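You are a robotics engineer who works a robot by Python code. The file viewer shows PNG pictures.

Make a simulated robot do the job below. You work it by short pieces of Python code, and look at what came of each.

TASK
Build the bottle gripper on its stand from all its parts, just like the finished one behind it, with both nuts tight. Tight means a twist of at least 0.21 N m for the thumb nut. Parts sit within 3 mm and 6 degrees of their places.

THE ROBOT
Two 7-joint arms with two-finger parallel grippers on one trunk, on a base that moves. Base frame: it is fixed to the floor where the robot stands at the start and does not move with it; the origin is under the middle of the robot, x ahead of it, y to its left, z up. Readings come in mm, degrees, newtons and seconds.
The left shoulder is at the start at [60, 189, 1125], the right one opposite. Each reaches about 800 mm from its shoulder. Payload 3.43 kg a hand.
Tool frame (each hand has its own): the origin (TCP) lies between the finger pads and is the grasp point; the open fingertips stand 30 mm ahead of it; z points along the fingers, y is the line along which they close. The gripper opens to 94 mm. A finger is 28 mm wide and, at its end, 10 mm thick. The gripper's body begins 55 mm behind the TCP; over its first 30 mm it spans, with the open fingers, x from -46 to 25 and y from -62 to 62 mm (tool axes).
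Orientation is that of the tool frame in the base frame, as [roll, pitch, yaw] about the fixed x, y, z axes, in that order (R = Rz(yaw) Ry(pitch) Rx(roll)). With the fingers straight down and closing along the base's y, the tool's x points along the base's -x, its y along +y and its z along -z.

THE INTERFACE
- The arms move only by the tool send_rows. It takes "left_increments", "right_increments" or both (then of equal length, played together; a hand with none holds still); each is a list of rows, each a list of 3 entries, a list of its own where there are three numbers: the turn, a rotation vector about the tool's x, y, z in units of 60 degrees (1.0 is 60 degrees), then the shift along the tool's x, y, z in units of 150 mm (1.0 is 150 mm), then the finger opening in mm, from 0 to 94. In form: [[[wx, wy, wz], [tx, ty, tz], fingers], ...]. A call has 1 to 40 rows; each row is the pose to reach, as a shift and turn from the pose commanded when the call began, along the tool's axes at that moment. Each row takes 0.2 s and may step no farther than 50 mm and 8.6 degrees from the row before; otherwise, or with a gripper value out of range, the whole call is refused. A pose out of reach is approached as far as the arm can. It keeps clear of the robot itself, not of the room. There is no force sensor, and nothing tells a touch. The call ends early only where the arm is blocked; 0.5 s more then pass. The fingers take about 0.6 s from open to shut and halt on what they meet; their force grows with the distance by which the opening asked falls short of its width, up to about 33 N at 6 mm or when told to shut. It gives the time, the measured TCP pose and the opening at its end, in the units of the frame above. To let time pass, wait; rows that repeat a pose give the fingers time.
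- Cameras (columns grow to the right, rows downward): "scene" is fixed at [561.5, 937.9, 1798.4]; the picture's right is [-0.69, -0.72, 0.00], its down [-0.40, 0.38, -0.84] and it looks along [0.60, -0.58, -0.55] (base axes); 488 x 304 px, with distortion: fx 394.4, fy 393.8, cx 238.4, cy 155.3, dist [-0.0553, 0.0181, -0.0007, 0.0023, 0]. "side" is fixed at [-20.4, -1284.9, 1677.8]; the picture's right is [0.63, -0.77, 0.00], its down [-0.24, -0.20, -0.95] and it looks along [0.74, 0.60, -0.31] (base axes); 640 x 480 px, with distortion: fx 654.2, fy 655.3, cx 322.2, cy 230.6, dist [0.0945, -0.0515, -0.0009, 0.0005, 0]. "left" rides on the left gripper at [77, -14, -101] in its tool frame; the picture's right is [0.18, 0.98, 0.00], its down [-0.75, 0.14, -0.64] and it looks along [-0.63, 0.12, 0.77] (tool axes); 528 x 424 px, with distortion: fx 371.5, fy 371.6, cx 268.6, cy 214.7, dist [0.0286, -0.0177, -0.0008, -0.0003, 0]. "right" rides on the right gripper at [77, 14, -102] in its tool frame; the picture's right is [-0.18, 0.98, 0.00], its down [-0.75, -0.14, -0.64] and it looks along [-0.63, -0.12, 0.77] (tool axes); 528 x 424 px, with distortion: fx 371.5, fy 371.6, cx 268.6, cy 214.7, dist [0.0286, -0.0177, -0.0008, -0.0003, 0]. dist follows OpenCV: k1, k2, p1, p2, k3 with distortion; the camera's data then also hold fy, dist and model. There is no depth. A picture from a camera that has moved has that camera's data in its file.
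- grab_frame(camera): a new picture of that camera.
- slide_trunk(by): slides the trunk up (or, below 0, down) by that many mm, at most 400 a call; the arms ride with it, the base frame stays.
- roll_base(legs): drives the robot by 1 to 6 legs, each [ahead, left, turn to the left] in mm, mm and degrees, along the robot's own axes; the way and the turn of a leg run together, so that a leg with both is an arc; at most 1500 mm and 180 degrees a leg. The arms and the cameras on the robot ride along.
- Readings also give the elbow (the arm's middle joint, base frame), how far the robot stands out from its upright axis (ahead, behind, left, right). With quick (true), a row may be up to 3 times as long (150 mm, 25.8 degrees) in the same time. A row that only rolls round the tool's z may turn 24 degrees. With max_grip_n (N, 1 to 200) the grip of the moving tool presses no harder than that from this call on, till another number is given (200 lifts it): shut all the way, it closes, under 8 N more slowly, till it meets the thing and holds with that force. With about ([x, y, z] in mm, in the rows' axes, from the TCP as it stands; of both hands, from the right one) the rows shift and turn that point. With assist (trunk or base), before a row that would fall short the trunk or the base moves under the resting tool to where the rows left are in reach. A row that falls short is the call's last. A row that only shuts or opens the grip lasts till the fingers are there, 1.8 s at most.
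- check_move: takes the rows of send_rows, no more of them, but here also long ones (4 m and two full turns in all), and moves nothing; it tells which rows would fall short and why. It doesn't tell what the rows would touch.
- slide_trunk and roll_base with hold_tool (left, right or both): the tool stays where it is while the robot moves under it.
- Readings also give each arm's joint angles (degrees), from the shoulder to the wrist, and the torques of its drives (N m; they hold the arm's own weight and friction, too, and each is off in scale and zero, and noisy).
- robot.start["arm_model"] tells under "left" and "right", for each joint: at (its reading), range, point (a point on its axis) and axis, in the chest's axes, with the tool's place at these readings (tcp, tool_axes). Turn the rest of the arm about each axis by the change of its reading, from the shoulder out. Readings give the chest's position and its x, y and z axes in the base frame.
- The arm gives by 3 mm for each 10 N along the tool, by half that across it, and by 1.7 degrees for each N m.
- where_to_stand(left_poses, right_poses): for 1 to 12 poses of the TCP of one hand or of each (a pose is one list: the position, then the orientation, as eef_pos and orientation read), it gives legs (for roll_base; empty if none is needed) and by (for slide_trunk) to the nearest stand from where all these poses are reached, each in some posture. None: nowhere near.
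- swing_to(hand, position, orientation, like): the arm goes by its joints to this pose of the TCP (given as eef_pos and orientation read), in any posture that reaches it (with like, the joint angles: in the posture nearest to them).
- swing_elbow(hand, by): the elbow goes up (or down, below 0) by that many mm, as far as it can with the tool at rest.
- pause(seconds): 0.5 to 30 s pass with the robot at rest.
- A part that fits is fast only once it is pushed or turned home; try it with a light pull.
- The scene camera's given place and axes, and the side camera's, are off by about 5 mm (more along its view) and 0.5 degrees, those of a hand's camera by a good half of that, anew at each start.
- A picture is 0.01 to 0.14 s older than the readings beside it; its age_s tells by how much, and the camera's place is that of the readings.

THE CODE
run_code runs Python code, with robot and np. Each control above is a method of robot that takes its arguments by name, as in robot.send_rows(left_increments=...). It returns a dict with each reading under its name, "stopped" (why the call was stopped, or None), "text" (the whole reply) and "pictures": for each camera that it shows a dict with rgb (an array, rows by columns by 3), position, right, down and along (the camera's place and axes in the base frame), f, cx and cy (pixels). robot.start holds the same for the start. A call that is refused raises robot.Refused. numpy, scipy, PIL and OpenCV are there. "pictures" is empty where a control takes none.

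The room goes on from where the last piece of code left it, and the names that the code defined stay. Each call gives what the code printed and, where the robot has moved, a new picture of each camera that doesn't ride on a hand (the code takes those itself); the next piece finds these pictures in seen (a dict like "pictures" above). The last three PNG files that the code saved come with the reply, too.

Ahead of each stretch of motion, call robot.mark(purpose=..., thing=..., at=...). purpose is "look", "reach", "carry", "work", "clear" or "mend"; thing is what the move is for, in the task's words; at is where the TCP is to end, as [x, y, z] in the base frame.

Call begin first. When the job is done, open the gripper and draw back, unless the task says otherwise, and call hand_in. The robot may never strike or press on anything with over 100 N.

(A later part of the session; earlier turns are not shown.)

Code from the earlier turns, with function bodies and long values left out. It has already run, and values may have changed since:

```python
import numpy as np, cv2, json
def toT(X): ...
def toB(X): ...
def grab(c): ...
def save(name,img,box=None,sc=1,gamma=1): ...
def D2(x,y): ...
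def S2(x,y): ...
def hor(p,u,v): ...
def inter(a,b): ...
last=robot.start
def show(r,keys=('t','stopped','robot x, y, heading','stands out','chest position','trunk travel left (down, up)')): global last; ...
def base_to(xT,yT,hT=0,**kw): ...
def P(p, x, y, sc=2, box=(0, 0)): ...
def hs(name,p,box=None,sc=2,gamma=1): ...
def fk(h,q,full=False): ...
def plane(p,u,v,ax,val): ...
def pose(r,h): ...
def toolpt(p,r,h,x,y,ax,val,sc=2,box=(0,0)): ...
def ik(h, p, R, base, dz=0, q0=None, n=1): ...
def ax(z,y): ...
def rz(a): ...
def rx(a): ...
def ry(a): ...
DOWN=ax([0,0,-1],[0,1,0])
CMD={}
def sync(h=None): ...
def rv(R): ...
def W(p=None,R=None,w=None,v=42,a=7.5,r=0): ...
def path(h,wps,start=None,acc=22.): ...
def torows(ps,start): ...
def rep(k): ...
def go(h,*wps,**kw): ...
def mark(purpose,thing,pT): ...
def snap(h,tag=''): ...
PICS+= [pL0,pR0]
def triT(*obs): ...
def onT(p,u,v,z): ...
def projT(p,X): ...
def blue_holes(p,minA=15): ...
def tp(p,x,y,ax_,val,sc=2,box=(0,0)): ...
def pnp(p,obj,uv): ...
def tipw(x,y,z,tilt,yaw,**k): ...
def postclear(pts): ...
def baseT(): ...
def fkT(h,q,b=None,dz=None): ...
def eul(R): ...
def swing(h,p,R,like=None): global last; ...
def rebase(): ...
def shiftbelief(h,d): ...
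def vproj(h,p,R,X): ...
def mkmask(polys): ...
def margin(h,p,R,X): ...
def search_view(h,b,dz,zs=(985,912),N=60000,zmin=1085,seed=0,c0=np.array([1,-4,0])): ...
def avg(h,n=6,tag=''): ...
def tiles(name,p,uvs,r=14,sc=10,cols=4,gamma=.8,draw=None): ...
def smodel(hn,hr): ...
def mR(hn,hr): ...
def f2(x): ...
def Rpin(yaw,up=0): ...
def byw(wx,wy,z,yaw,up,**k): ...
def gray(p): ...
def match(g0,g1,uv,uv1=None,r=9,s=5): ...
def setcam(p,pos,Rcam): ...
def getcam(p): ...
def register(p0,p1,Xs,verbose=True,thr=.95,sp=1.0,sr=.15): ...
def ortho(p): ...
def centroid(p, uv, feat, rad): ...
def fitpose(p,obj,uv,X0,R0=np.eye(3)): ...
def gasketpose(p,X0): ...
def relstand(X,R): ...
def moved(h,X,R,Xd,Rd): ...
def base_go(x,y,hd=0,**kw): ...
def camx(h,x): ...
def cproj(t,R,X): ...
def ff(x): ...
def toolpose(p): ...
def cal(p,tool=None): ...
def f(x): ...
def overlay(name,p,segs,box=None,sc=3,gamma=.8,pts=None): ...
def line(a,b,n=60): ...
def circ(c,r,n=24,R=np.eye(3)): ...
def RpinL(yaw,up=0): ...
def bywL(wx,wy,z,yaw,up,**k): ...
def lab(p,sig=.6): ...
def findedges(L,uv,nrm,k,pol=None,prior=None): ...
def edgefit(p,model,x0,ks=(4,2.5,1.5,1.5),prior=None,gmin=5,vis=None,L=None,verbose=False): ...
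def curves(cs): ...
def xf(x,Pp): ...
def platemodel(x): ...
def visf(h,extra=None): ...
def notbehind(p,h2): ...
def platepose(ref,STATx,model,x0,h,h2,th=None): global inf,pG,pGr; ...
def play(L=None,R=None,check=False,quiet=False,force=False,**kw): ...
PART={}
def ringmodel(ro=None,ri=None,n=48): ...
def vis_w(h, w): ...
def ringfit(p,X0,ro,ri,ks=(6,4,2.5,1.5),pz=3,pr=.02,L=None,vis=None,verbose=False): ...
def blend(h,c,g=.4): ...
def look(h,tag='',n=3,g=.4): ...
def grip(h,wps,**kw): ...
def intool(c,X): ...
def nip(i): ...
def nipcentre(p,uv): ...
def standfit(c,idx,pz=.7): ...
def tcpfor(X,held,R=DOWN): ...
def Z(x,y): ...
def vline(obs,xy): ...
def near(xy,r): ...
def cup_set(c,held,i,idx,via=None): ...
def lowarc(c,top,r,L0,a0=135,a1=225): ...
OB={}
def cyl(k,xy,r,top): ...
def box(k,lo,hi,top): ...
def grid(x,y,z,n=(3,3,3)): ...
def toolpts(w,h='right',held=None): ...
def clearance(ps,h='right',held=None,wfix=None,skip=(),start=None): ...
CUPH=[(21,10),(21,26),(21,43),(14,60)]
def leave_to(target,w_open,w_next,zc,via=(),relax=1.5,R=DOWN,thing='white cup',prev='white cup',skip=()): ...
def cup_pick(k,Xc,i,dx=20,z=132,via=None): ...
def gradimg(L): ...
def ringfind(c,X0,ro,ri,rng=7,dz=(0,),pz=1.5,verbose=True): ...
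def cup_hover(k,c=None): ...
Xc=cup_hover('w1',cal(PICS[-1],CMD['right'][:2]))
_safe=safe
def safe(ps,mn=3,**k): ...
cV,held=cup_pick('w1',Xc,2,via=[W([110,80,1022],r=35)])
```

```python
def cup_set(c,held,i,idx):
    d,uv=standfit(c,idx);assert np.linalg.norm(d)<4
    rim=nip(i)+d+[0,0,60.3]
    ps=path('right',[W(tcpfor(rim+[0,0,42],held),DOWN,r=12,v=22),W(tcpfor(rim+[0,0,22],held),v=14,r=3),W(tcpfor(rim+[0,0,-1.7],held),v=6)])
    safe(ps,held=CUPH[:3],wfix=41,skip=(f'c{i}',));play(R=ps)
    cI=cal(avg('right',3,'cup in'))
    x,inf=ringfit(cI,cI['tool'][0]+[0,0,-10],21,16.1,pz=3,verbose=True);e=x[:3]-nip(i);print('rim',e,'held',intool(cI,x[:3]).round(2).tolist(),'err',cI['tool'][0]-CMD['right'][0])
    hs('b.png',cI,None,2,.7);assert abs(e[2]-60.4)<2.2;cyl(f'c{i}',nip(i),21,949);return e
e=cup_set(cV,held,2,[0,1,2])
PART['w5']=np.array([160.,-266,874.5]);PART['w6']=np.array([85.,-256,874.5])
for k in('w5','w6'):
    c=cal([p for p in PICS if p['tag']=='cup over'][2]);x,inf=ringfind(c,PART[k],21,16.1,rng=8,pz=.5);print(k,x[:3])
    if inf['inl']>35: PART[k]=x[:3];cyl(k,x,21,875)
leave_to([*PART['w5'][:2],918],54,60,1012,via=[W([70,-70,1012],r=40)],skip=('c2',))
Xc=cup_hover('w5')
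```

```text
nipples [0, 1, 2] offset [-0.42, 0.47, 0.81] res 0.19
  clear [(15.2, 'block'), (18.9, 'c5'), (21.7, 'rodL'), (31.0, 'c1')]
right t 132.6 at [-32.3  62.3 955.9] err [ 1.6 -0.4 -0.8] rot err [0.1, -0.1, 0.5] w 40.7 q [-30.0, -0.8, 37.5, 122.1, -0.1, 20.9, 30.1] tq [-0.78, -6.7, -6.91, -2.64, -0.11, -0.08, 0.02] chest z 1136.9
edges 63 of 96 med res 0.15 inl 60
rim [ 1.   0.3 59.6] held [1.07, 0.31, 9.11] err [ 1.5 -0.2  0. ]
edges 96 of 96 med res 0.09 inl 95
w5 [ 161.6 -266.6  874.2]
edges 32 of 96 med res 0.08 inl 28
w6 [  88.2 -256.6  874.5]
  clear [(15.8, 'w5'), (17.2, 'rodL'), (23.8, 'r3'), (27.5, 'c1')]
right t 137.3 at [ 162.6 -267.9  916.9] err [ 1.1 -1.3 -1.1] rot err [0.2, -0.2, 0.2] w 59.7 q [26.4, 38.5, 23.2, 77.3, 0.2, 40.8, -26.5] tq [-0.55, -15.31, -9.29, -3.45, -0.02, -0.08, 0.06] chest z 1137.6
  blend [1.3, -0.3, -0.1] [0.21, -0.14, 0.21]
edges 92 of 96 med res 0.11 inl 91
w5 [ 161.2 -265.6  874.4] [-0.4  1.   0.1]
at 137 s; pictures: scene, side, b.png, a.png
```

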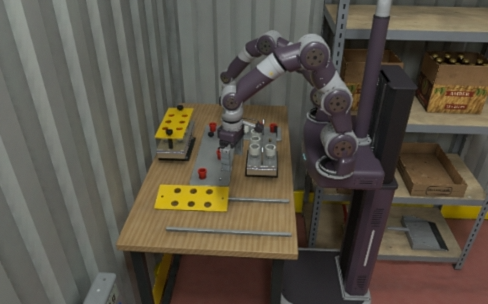

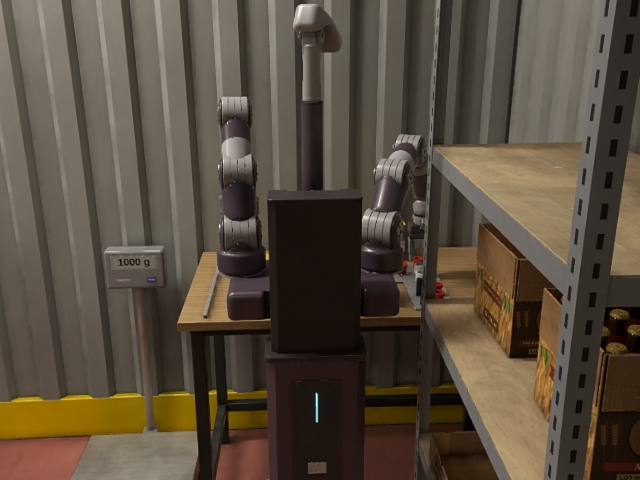

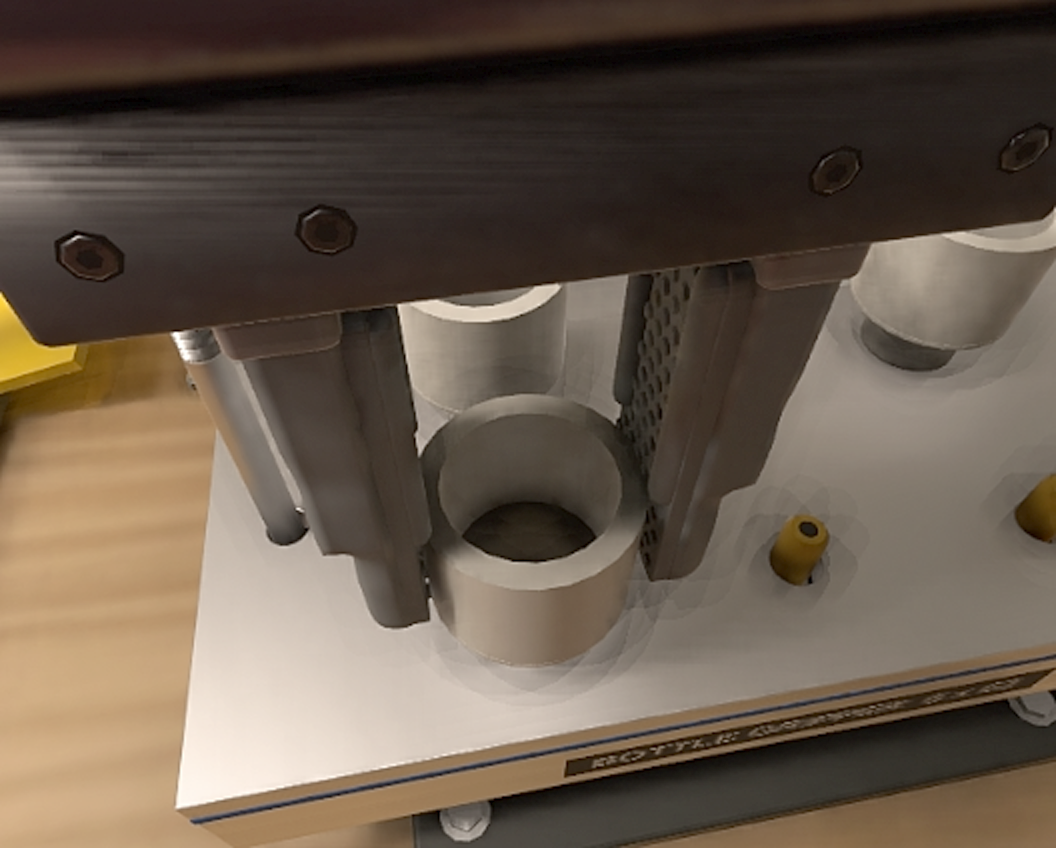

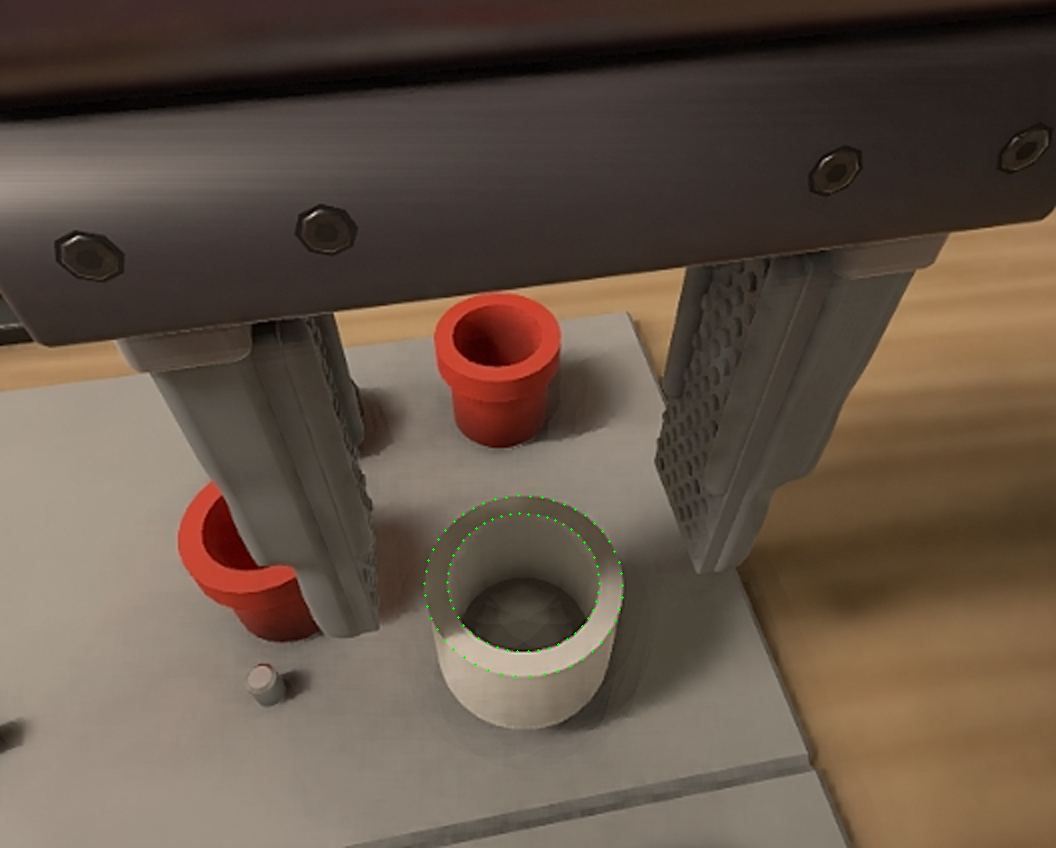

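```python
c=cal(PICS[-1],CMD['right'][:2])
for k in('r3','r4'):
    x,inf=ringfind(c,[*PART[k][:2],864],18.9,13.27,rng=8,pz=1.);print(k,x[:3],PART[k])
    if inf['inl']>28: PART[k]=x[:3];cyl(k,x,19,865)
cV,held=cup_pick('w5',Xc,1,via=[W([110,-90,1022],r=45)])
e=cup_set(cV,held,1,[0,1])
PART['w6']=np.array([88.,-256,874.5]);cyl('w6',PART['w6'],21,875)
leave_to([*PART['w6'][:2],918],54,60,1018,via=[W([55,-130,1018],r=40)],skip=('c1',))
Xc=cup_hover('w6')
```

```text
edges 37 of 96 med res 0.11 inl 36
r3 [ 194.6 -206.2  861.7] [ 193.3 -208.7  863.1]
edges 95 of 96 med res 0.09 inl 88
r4 [ 246.7 -274.1  863.7] [ 244.7 -276.2  863.7]
  clear [(9.5, 'r3'), (29.4, 'board'), (33.4, 'table'), (34.0, 'board2')]
  clear [(11.2, 'c4'), (11.7, 'c3'), (15.9, 'r3'), (33.0, 'c2')]
w 40.6
right t 143.0 at [ -13.1    1.4 1020.2] err [1.4 2.  0.2] rot err [-0.1, 0.3, 0.0] w 40.6 q [-15.1, -7.3, 28.3, 125.7, 0.2, 33.5, 15.4] tq [-0.28, -6.23, -6.58, -2.96, -0.05, 0.03, 0.02] chest z 1139.0
  blend [1.9, 1.7, -0.0] [-0.04, 0.33, -0.04]
edges 63 of 96 med res 0.09 inl 62
held [-0.2, 0.21, 9.43] ([32.12, -0.06], np.int64(24))
nipples [0, 1] offset [0.72, -0.65, 0.64] res 0.31
  clear [(10.7, 'c2'), (15.2, 'block'), (19.0, 'c4'), (30.0, 'c0')]
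right t 144.9 at [-34.1  -1.3 958. ] err [-0.2  0.2  1.3] rot err [0.2, -0.3, -0.3] w 40.6 q [-15.9, -2.8, 37.2, 128.7, 0.4, 16.4, 16.0] tq [-0.17, -5.13, -5.88, -1.19, -0.22, 0.59, 0.05] chest z 1142.1
edges 62 of 96 med res 0.1 inl 61
rim [ 0.3 -0.1 60.7] held [0.12, 0.28, 8.92] err [-0.1  0.4  1. ]
  clear [(5.9, 'c2'), (7.9, 'rodR'), (15.8, 'w6'), (26.7, 'c0')]
right t 148.5 at [  86.8 -254.9  918.6] err [-1.2  1.1  0.6] rot err [0.3, 0.1, -0.1] w 60.1 q [29.9, 28.9, 24.5, 97.5, 0.3, 29.2, -29.8] tq [-0.68, -12.45, -8.06, -2.66, -0.09, -0.09, 0.06] chest z 1139.8
  blend [-1.2, 1.2, 1.1] [0.28, 0.12, -0.06]
edges 90 of 96 med res 0.12 inl 89
w6 [  88.1 -254.9  874.3] [ 0.1  1.1 -0.2]
at 148 s; pictures: scene, side, b.png, a.png
```

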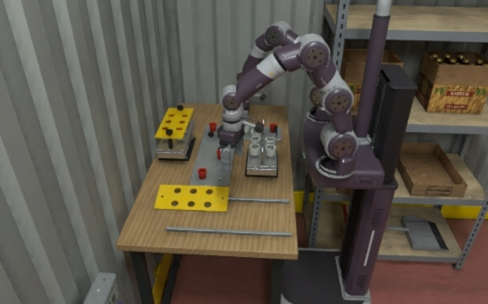

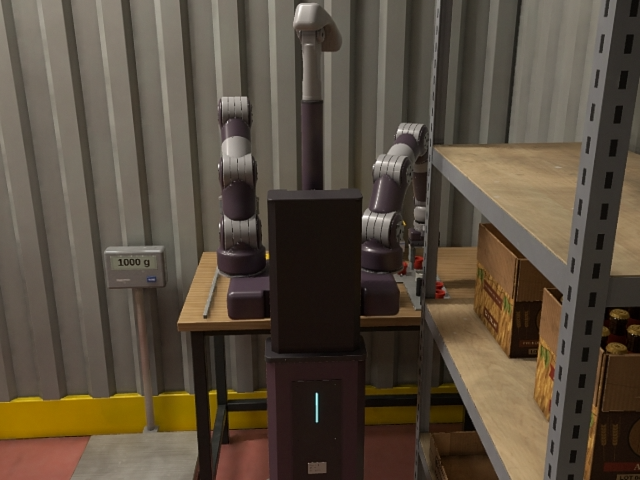

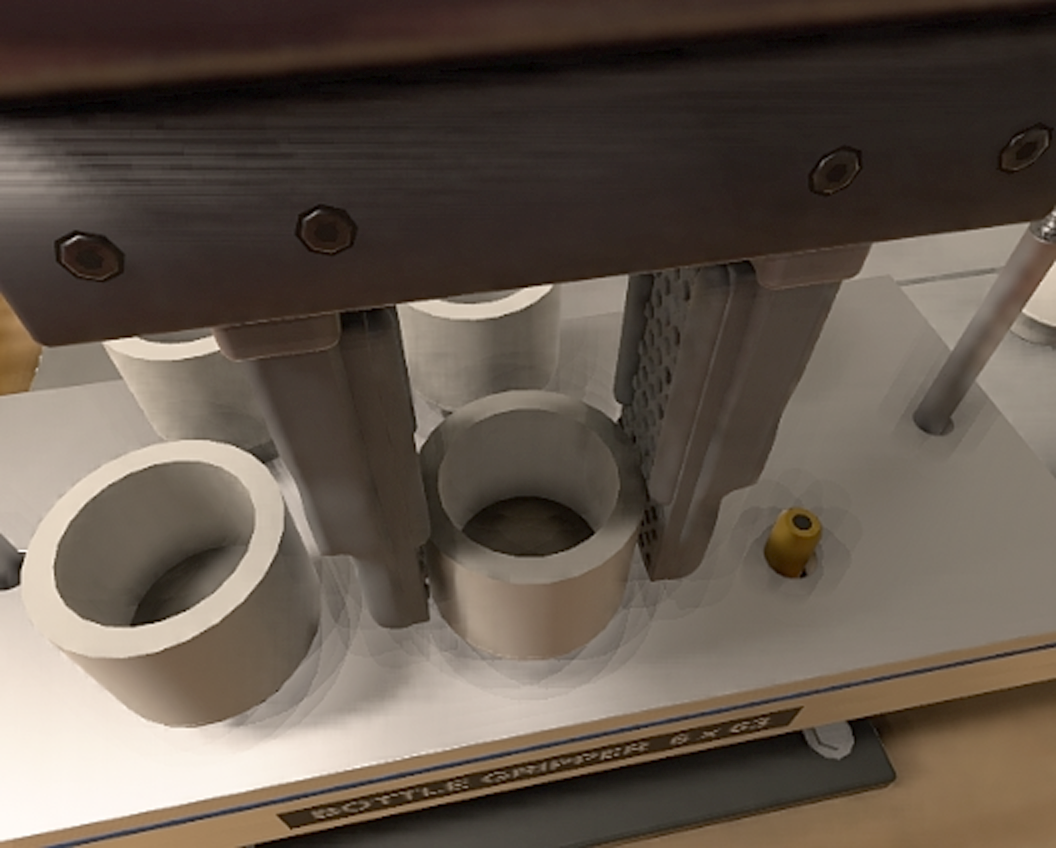

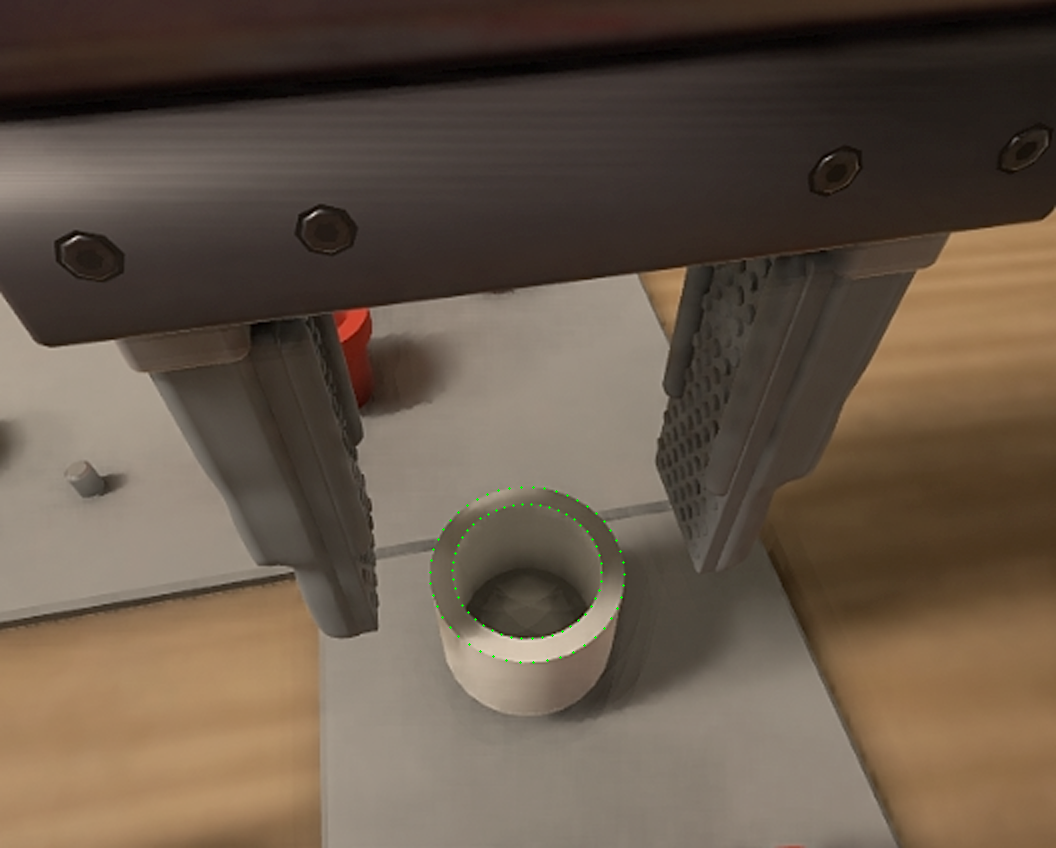

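```python
cV,held=cup_pick('w6',Xc,0,via=[W([85,-90,1024],r=40)])
e=cup_set(cV,held,0,[0])
leave_to([*PART['r2'][:2],906],54,56,1005,via=[W([70,-45,1005],r=40)],skip=('c0',),thing='red liner')
def liner_hover(k,c=None):
    c=c or look('right',k+' hover');x,inf=ringfind(c,[*PART[k][:2],863.5],18.9,13.27);print(k,x[:3],x[:3]-PART[k])
    overlay('a.png',c,[circ(x[:3],x[3],48),circ(x[:3],x[4],48)],sc=2);assert inf['inl']>55 and abs(x[2]-863.5)<3;return x[:3]
Xc=liner_hover('r2')
```

```text
clear [(29.3, 'board2'), (33.3, 'table'), (39.1, 'board'), (48.7, 'r5')]
  clear [(11.3, 'c3'), (16.1, 'rodR'), (33.0, 'c1'), (38.8, 'c4')]
w 40.5
right t 153.2 at [ -15.5  -65.8 1019.4] err [-1.  -2.2 -0.6] rot err [-0.1, -0.1, 0.1] w 40.5 q [0.6, -6.8, 25.8, 130.3, -0.3, 30.6, -0.1] tq [0.02, -5.02, -6.51, -3.33, 0.03, 0.05, -0.04] chest z 1143.0
  blend [-2.0, -2.1, -0.9] [-0.14, -0.06, 0.06]
edges 63 of 96 med res 0.13 inl 62
held [-1.07, 0.2, 9.23] ([32.43, -0.19], np.int64(20))
nipples [0] offset [-0.83, 0.27, 0.0] res 0.0
  clear [(9.4, 'c1'), (14.3, 'block'), (19.3, 'rodR'), (20.5, 'c3')]
right t 155.2 at [-34.7 -63.6 959.2] err [ 1.7 -0.   3.4] rot err [-0.1, -0.1, 0.1] w 40.5 q [-0.2, -1.6, 34.9, 131.7, -0.5, 14.9, 1.0] tq [-0.88, -5.04, -5.26, -1.21, 0.0, 0.1, 0.04] chest z 1143.2
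edges 62 of 96 med res 0.14 inl 62
rim [ 1.2 -0.  61.5] held [-0.98, 0.21, 9.08] err [ 2.1 -0.3  2.8]
  clear [(4.9, 'c1'), (14.3, 'r2'), (17.1, 'rodR'), (21.4, 'c4')]
right t 158.4 at [180.6 -23.8 907.9] err [1.3 0.6 1.9] rot err [-0.3, -0.1, -0.1] w 55.7 q [-5.3, 37.2, 22.6, 86.2, -0.6, 33.7, 6.2] tq [-0.46, -14.57, -8.77, -3.07, -0.04, -0.07, 0.0] chest z 1143.0
  blend [0.9, 0.9, 2.0] [-0.33, -0.08, -0.12]
edges 68 of 96 med res 0.11 inl 66
r2 [180.5 -23.8 864.6] [1.2 0.7 0.6]
at 158 s; pictures: scene, side, b.png, a.png
```

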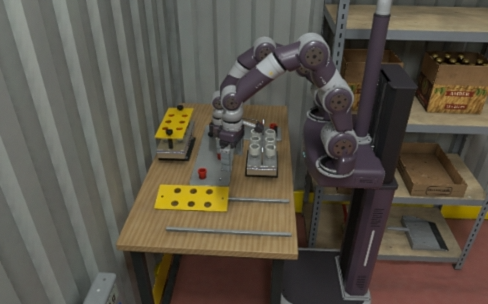

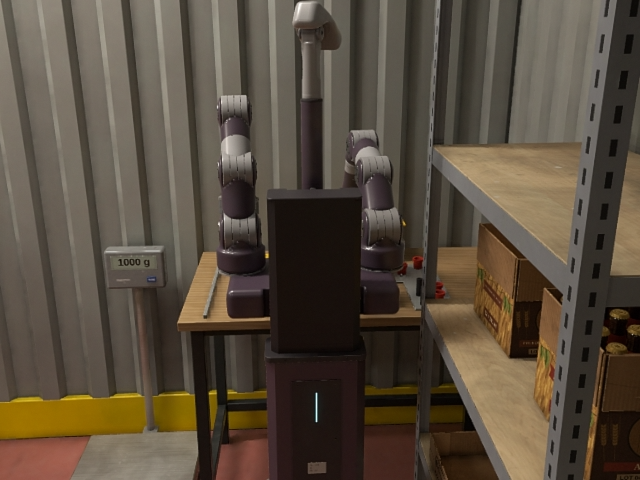

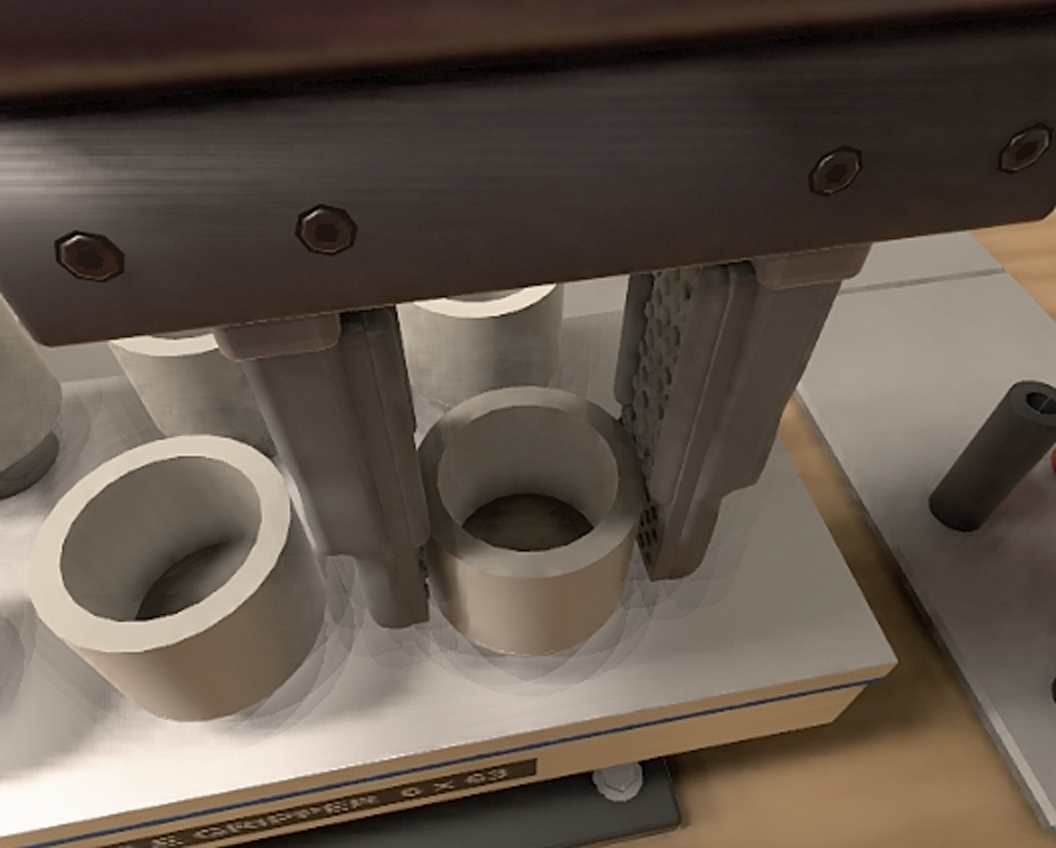

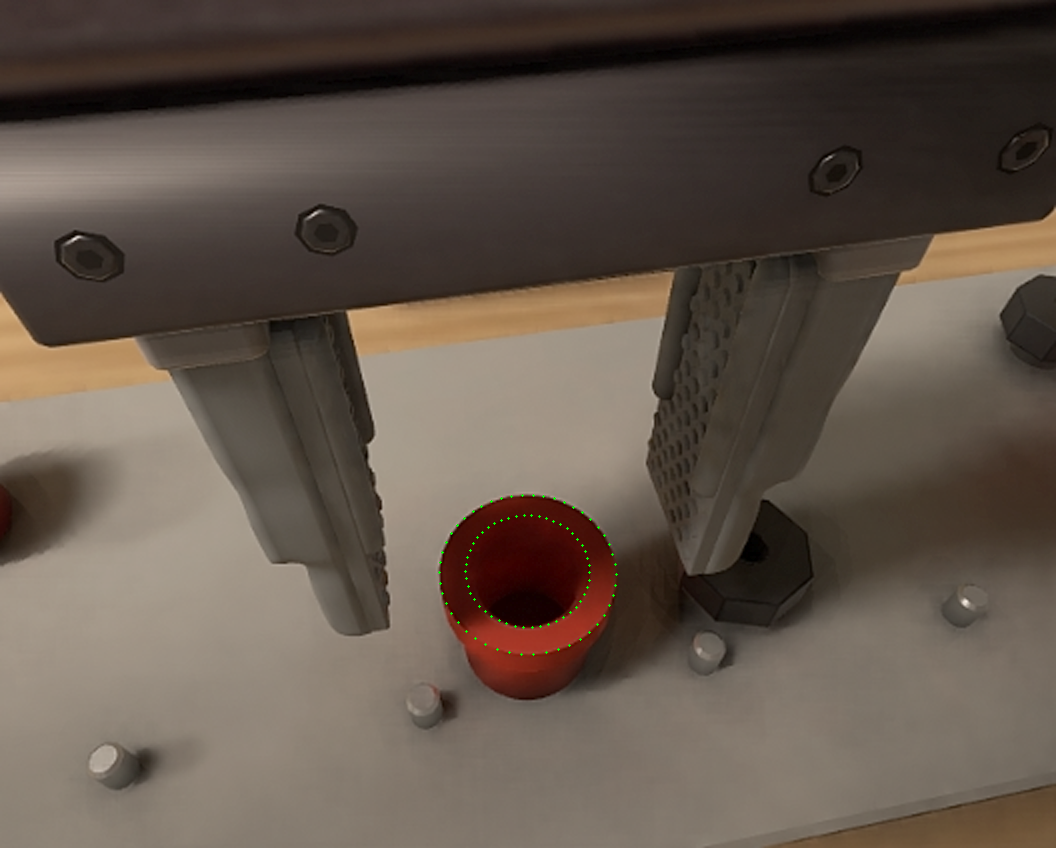

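```python
c=cal(PICS[-1],CMD['right'][:2])
def arcfit(c,top,r0,L0,pr=3,pL=5,a0=115,a1=245):
    def m(x):
        A,B=curves([('c',np.array([x[3],x[2],-x[0]]),x[1],30,a0,a1)]);return A+top,B+top
    x,inf=edgefit(c,m,[L0,r0,0,0],ks=(4,2.5,1.5),prior=np.array([pL,pr,2,.001]),vis=vis_w(c['h'],c['w']));return x[:3].round(2).tolist(),inf['inl']
print('liner foot',arcfit(c,Xc,15.6,40))
LINH=[(19,23),(19,31.5),(15.6,47),(15.6,63.5)]
def liner_pick(k,Xc,i,via,gap=5):
    ps=path('right',[W(Xc+[0,0,23],DOWN,52,v=12)]);safe(ps,skip=(k,),mn=2)
    p,R,_=ps[-1];st=(p,R,0.);end=nip(i)+[0,0,60.4+gap+63]
    ps2=path('right',[W(p+[0,0,65],v=30,r=30),*via,W(end+[0,0,16],DOWN,r=10),W(end,v=14)],start=st);safe(ps2,held=LINH,wfix=37,skip=(k,),start=st)
    t=play(R=ps+ps2,check=True);assert 'every row' in t,t
    play(R=ps+[st],quiet=True);print('w',last['right_gripper_width']);assert 33<last['right_gripper_width']<40;OB.pop(k)
    c=cal(avg('right',2,'liner held'));x,inf=ringfind(c,c['tool'][0]+[0,0,-23],18.9,13.27,rng=2,pz=3);print('held',intool(c,x[:3]).round(2).tolist(),arcfit(c,x[:3],15.6,40))
    mark('carry','red liner',nip(i)+[0,0,92]);play(R=ps2)
    return look('right','liner over')
cV=liner_pick('r2',Xc,4,[W([100,-5,1030],r=30)])
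hs('a.png',cV,(160,180,380,424),6,.7)
```

```text
liner foot ([35.76, 15.47, -0.15], np.int64(27))
  clear [(12.2, 'n1'), (32.6, 'board'), (36.6, 'table'), (39.4, 'c4')]
  clear [(3.9, 'c4'), (18.0, 'n1'), (26.7, 'c1'), (26.7, 'c3')]
w 36.6
edges 59 of 96 med res 0.13 inl 56
held [0.01, 0.2, 22.37] ([35.83, 15.41, -0.25], np.int64(26))
right t 162.4 at [  29.2   -0.7 1016.7] err [ 0.7 -0.1  0.3] rot err [0.2, -0.0, -0.1] w 36.6 q [-12.4, 1.2, 26.1, 119.0, 0.3, 33.6, 12.5] tq [-0.43, -7.92, -7.3, -2.95, -0.06, -0.01, 0.04] chest z 1143.0
  blend [1.6, -0.1, -0.5] [0.22, 0.04, -0.12]
at 162 s; pictures: scene, side, a.png
```

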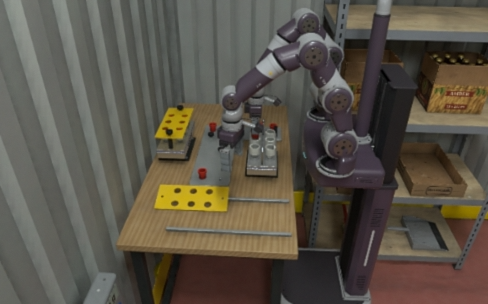

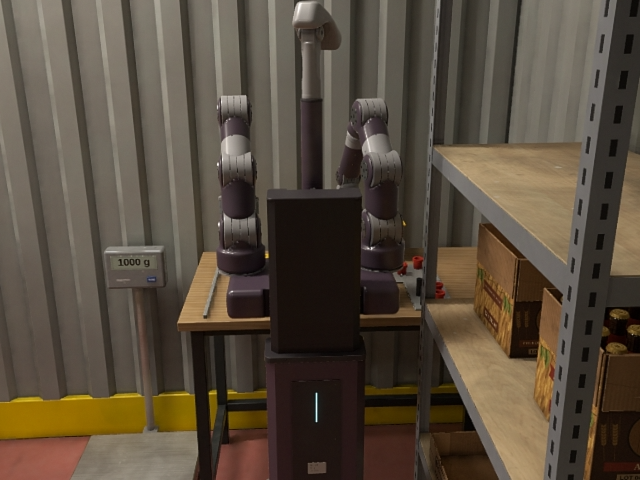

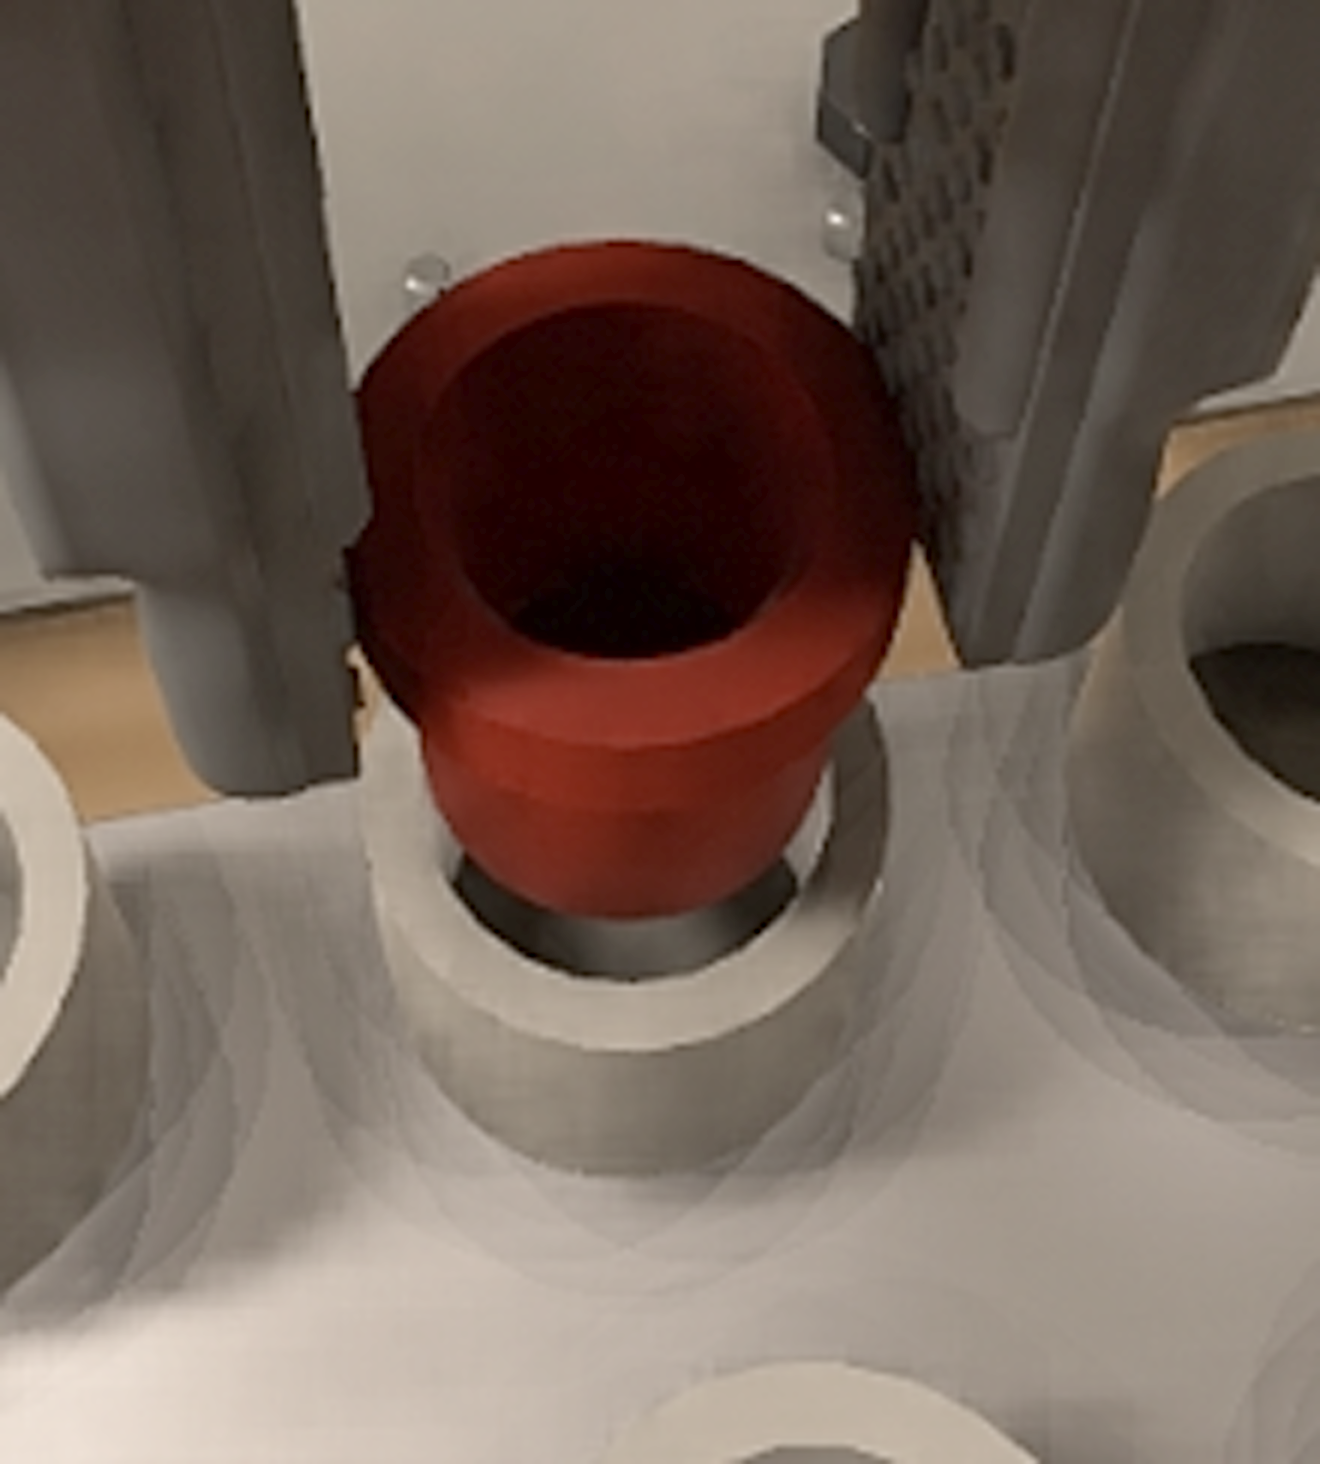

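```python
def hullvis(c,pts,base,m=3):
    hull=cv2.convexHull(projT(c,pts).astype(np.float32))
    return lambda uv:base(uv)&np.array([cv2.pointPolygonTest(hull,(float(a),float(b)),True)<-m for a,b in uv])
def liner_measure(c,i):
    x,inf=ringfind(c,c['tool'][0]+[0,0,-22.7],18.9,13.27,rng=2,pz=3);top=x[:3];ar=arcfit(c,top,15.45,35.8,pr=.001)
    vis=hullvis(c,np.vstack([circ(top,19),circ(top-[0,0,8],19),circ(top-[0,0,36],15.5)]),vis_w('right',c['w']))
    L=lab(c);zs=[]
    for j in range(6):
        if j!=i and f'l{j}' not in OB:
            g=projT(c,circ(nip(j)+[0,0,60.4],21));ok=vis(g)&(g[:,0]>3)&(g[:,0]<524)&(g[:,1]>3)&(g[:,1]<420)
            if ok.mean()>.55:
                y,nf=ringfit(c,nip(j)+[0,0,60.4],21,16.1,ks=(4,2.5,1.5),pz=3,L=L,vis=vis);print('   cup',j,y[:3]-nip(j),nf['inl'])
    y,nf=ringfit(c,nip(i)+[0,0,60.4],21,16.1,ks=(5,3,2,1.5),pz=1.,L=L,vis=vis,verbose=True)
    # foot of the liner: the arc's apparent length tells the tilt about y
    foot=top+[-(ar[0][0]-35.8)*.38,ar[0][2]+.2,-39.5]
    print('held',intool(c,top).round(2).tolist(),'arc',ar,'cup',np.round(y[:3]-nip(i),2).tolist(),'foot-rim',np.round(foot-y[:3],2).tolist())
    overlay('a.png',c,[circ(top,18.9,48),circ(y[:3],21,48),circ(y[:3],16.1,48),circ(top-[0,0,ar[0][0]],15.45,48)],box=(160,180,380,424),sc=5)
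    return top,foot,y[:3]
top,foot,rim=liner_measure(cV,4)
```

```text
edges 59 of 96 med res 0.09 inl 55
   cup 3 [ 0.6 -0.6 62.1] 86
   cup 5 [ 0.9 -0.1 60.6] 95
edges 46 of 96 med res 0.09 inl 43
held [-0.03, 0.1, 22.41] arc ([36.02, 15.45, -0.33], np.int64(29)) cup [0.9, -0.39, 61.0] foot-rim [0.6, 0.29, 4.95]
at 162 s; pictures: a.png
```

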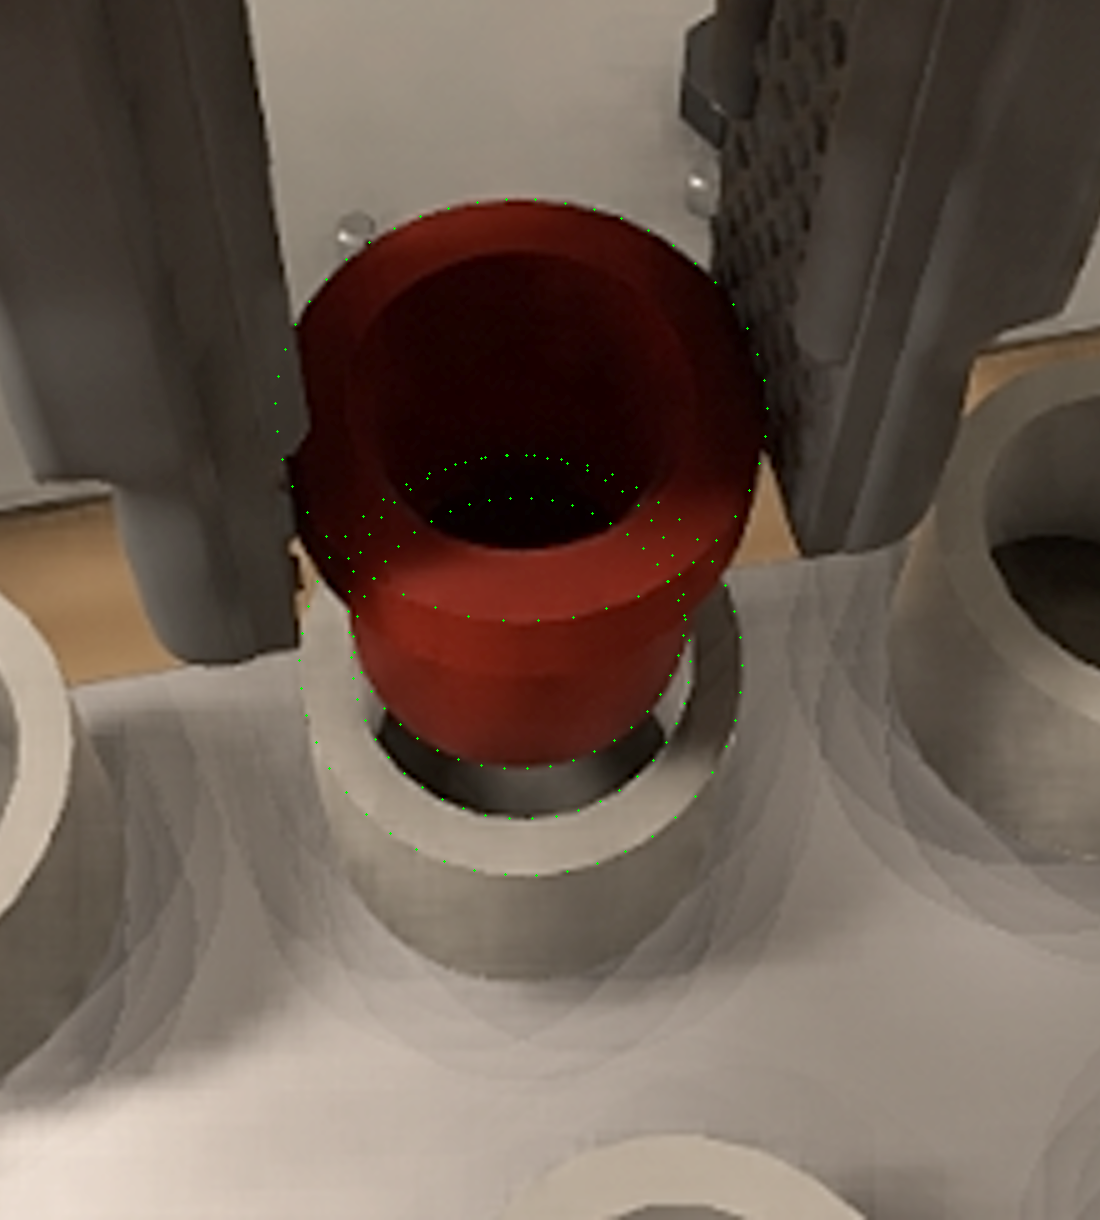

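```python
p0=CMD['right'][0];dxy=np.r_[(rim-foot)[:2],0];ptop=p0+dxy;zend=p0[2]-(top[2]-(rim[2]+8))
go('right',W(ptop+[0,0,-2],DOWN,v=4,r=1),W(ptop+[0,0,-15],v=5))
cI=cal(avg('right',3,'liner in'));x,inf=ringfind(cI,cI['tool'][0]+[0,0,-22.5],18.9,13.27,rng=2,pz=3);print(intool(cI,x[:3]),cI['tool'][0]-CMD['right'][0])
hs('a.png',cI,(160,180,380,424),5,.7)
```

```text
right t 163.7 at [ 29.6  -0.4 999.8] err [ 0.1  0.5 -1.1] rot err [0.2, -0.1, -0.1] w 36.6 q [-12.4, 2.9, 27.7, 118.9, 0.3, 30.4, 12.5] tq [-0.66, -7.45, -7.21, -3.06, -0.02, -0.07, 0.04] chest z 1142.1
edges 53 of 96 med res 0.08 inl 49
[-0.   0.1 22.4] [-0.1  0.5 -1.9]
at 164 s; pictures: scene, side, a.png
```

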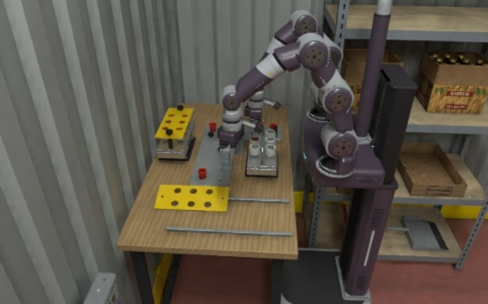

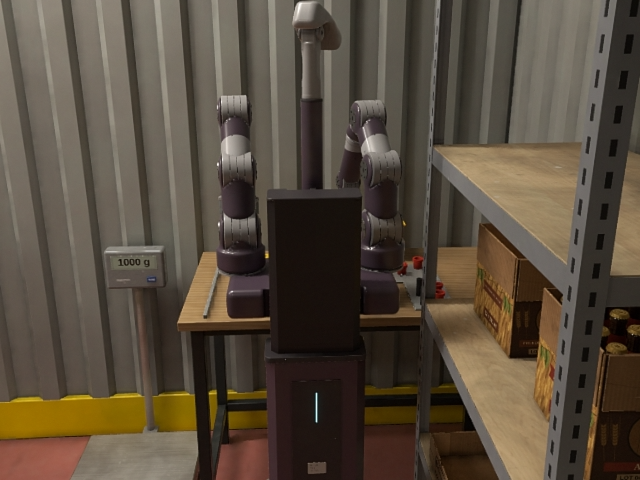

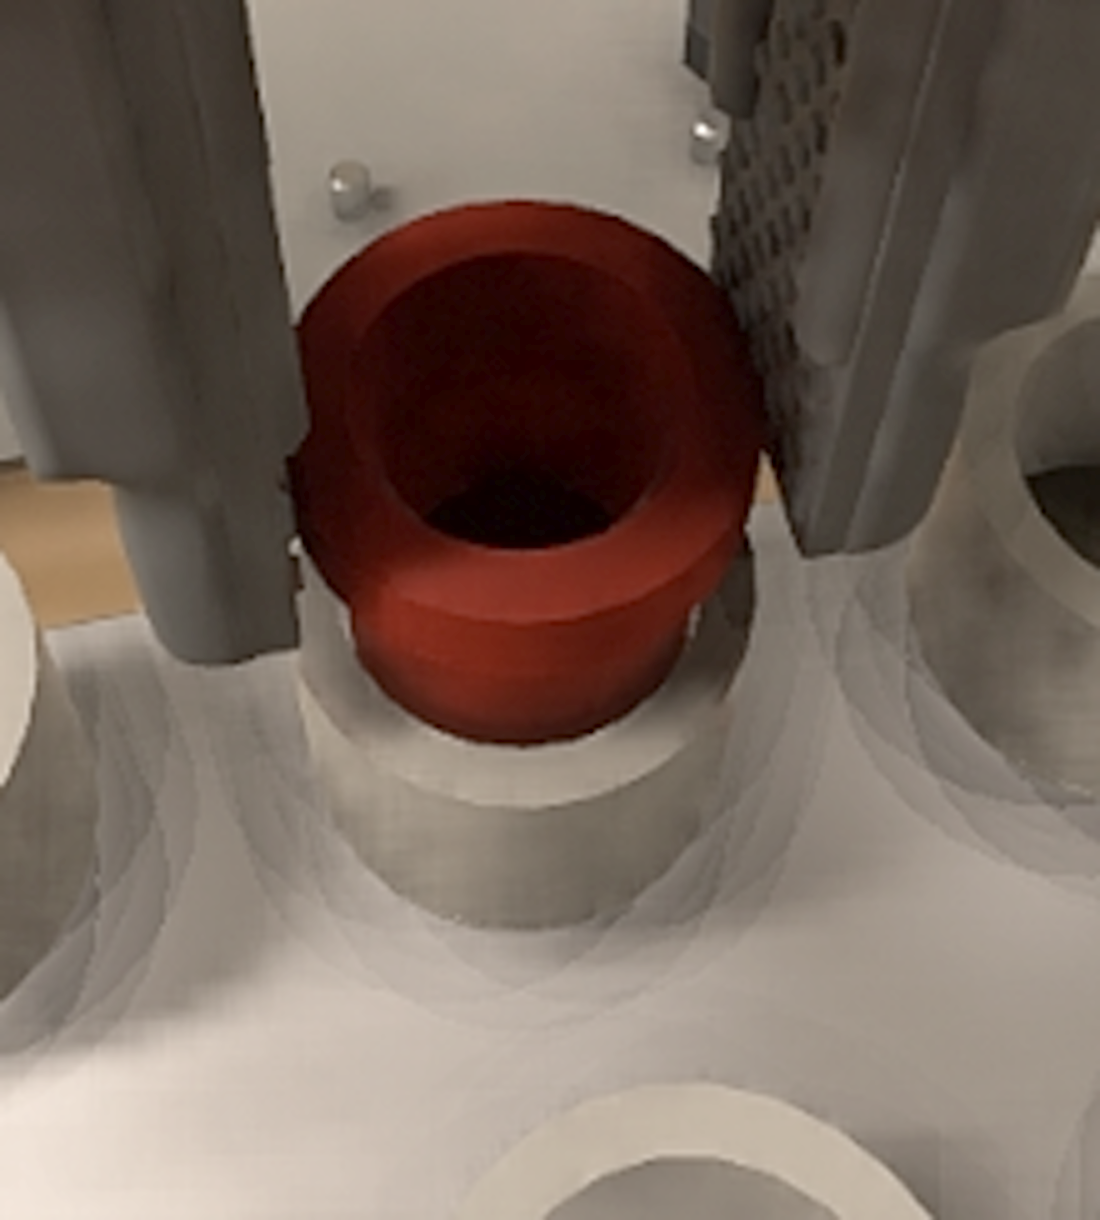

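```python
go('right',W([ptop[0],ptop[1],zend-1.5],v=7))
def liner_check(i):
    cI=cal(avg('right',3,'liner in'));x,inf=ringfind(cI,cI['tool'][0]+[0,0,-22.5],18.9,13.27,rng=2,pz=3);e=x[:3]-nip(i)
    print('top',e,'held',intool(cI,x[:3]),'err',cI['tool'][0]-CMD['right'][0])
    vis=hullvis(cI,np.vstack([circ(x[:3],19),circ(x[:3]-[0,0,8],19)]),vis_w('right',cI['w']),1.5)
    def m(y):
        A,B=curves([('c',np.array([0,y[1],-y[0]]),21,30,120,240)]);return A+x[:3],B+x[:3]
    y,nf=edgefit(cI,m,[8.5,0],ks=(3,2,1.5),prior=np.array([3,1]),vis=vis);print('cup rim below top',y,nf['inl'])
    hs('b.png',cI,(120,160,420,424),4,.7);return e
e=liner_check(4)
```

```text
right t 164.7 at [ 28.2  -1.2 980.3] err [-1.2 -0.2  2.4] rot err [0.1, -0.1, -0.1] w 36.6 q [-12.3, 5.3, 29.7, 118.2, 0.4, 26.7, 12.3] tq [-0.62, -4.62, -4.8, -1.65, 0.14, -0.21, -0.06] chest z 1142.4
edges 53 of 96 med res 0.09 inl 50
top [ 0.4 -0.2 70. ] held [-0.   0.1 22.4] err [-0.6 -0.   2.5]
cup rim below top [9.6 0.6] 24
at 165 s; pictures: scene, side, b.png
```

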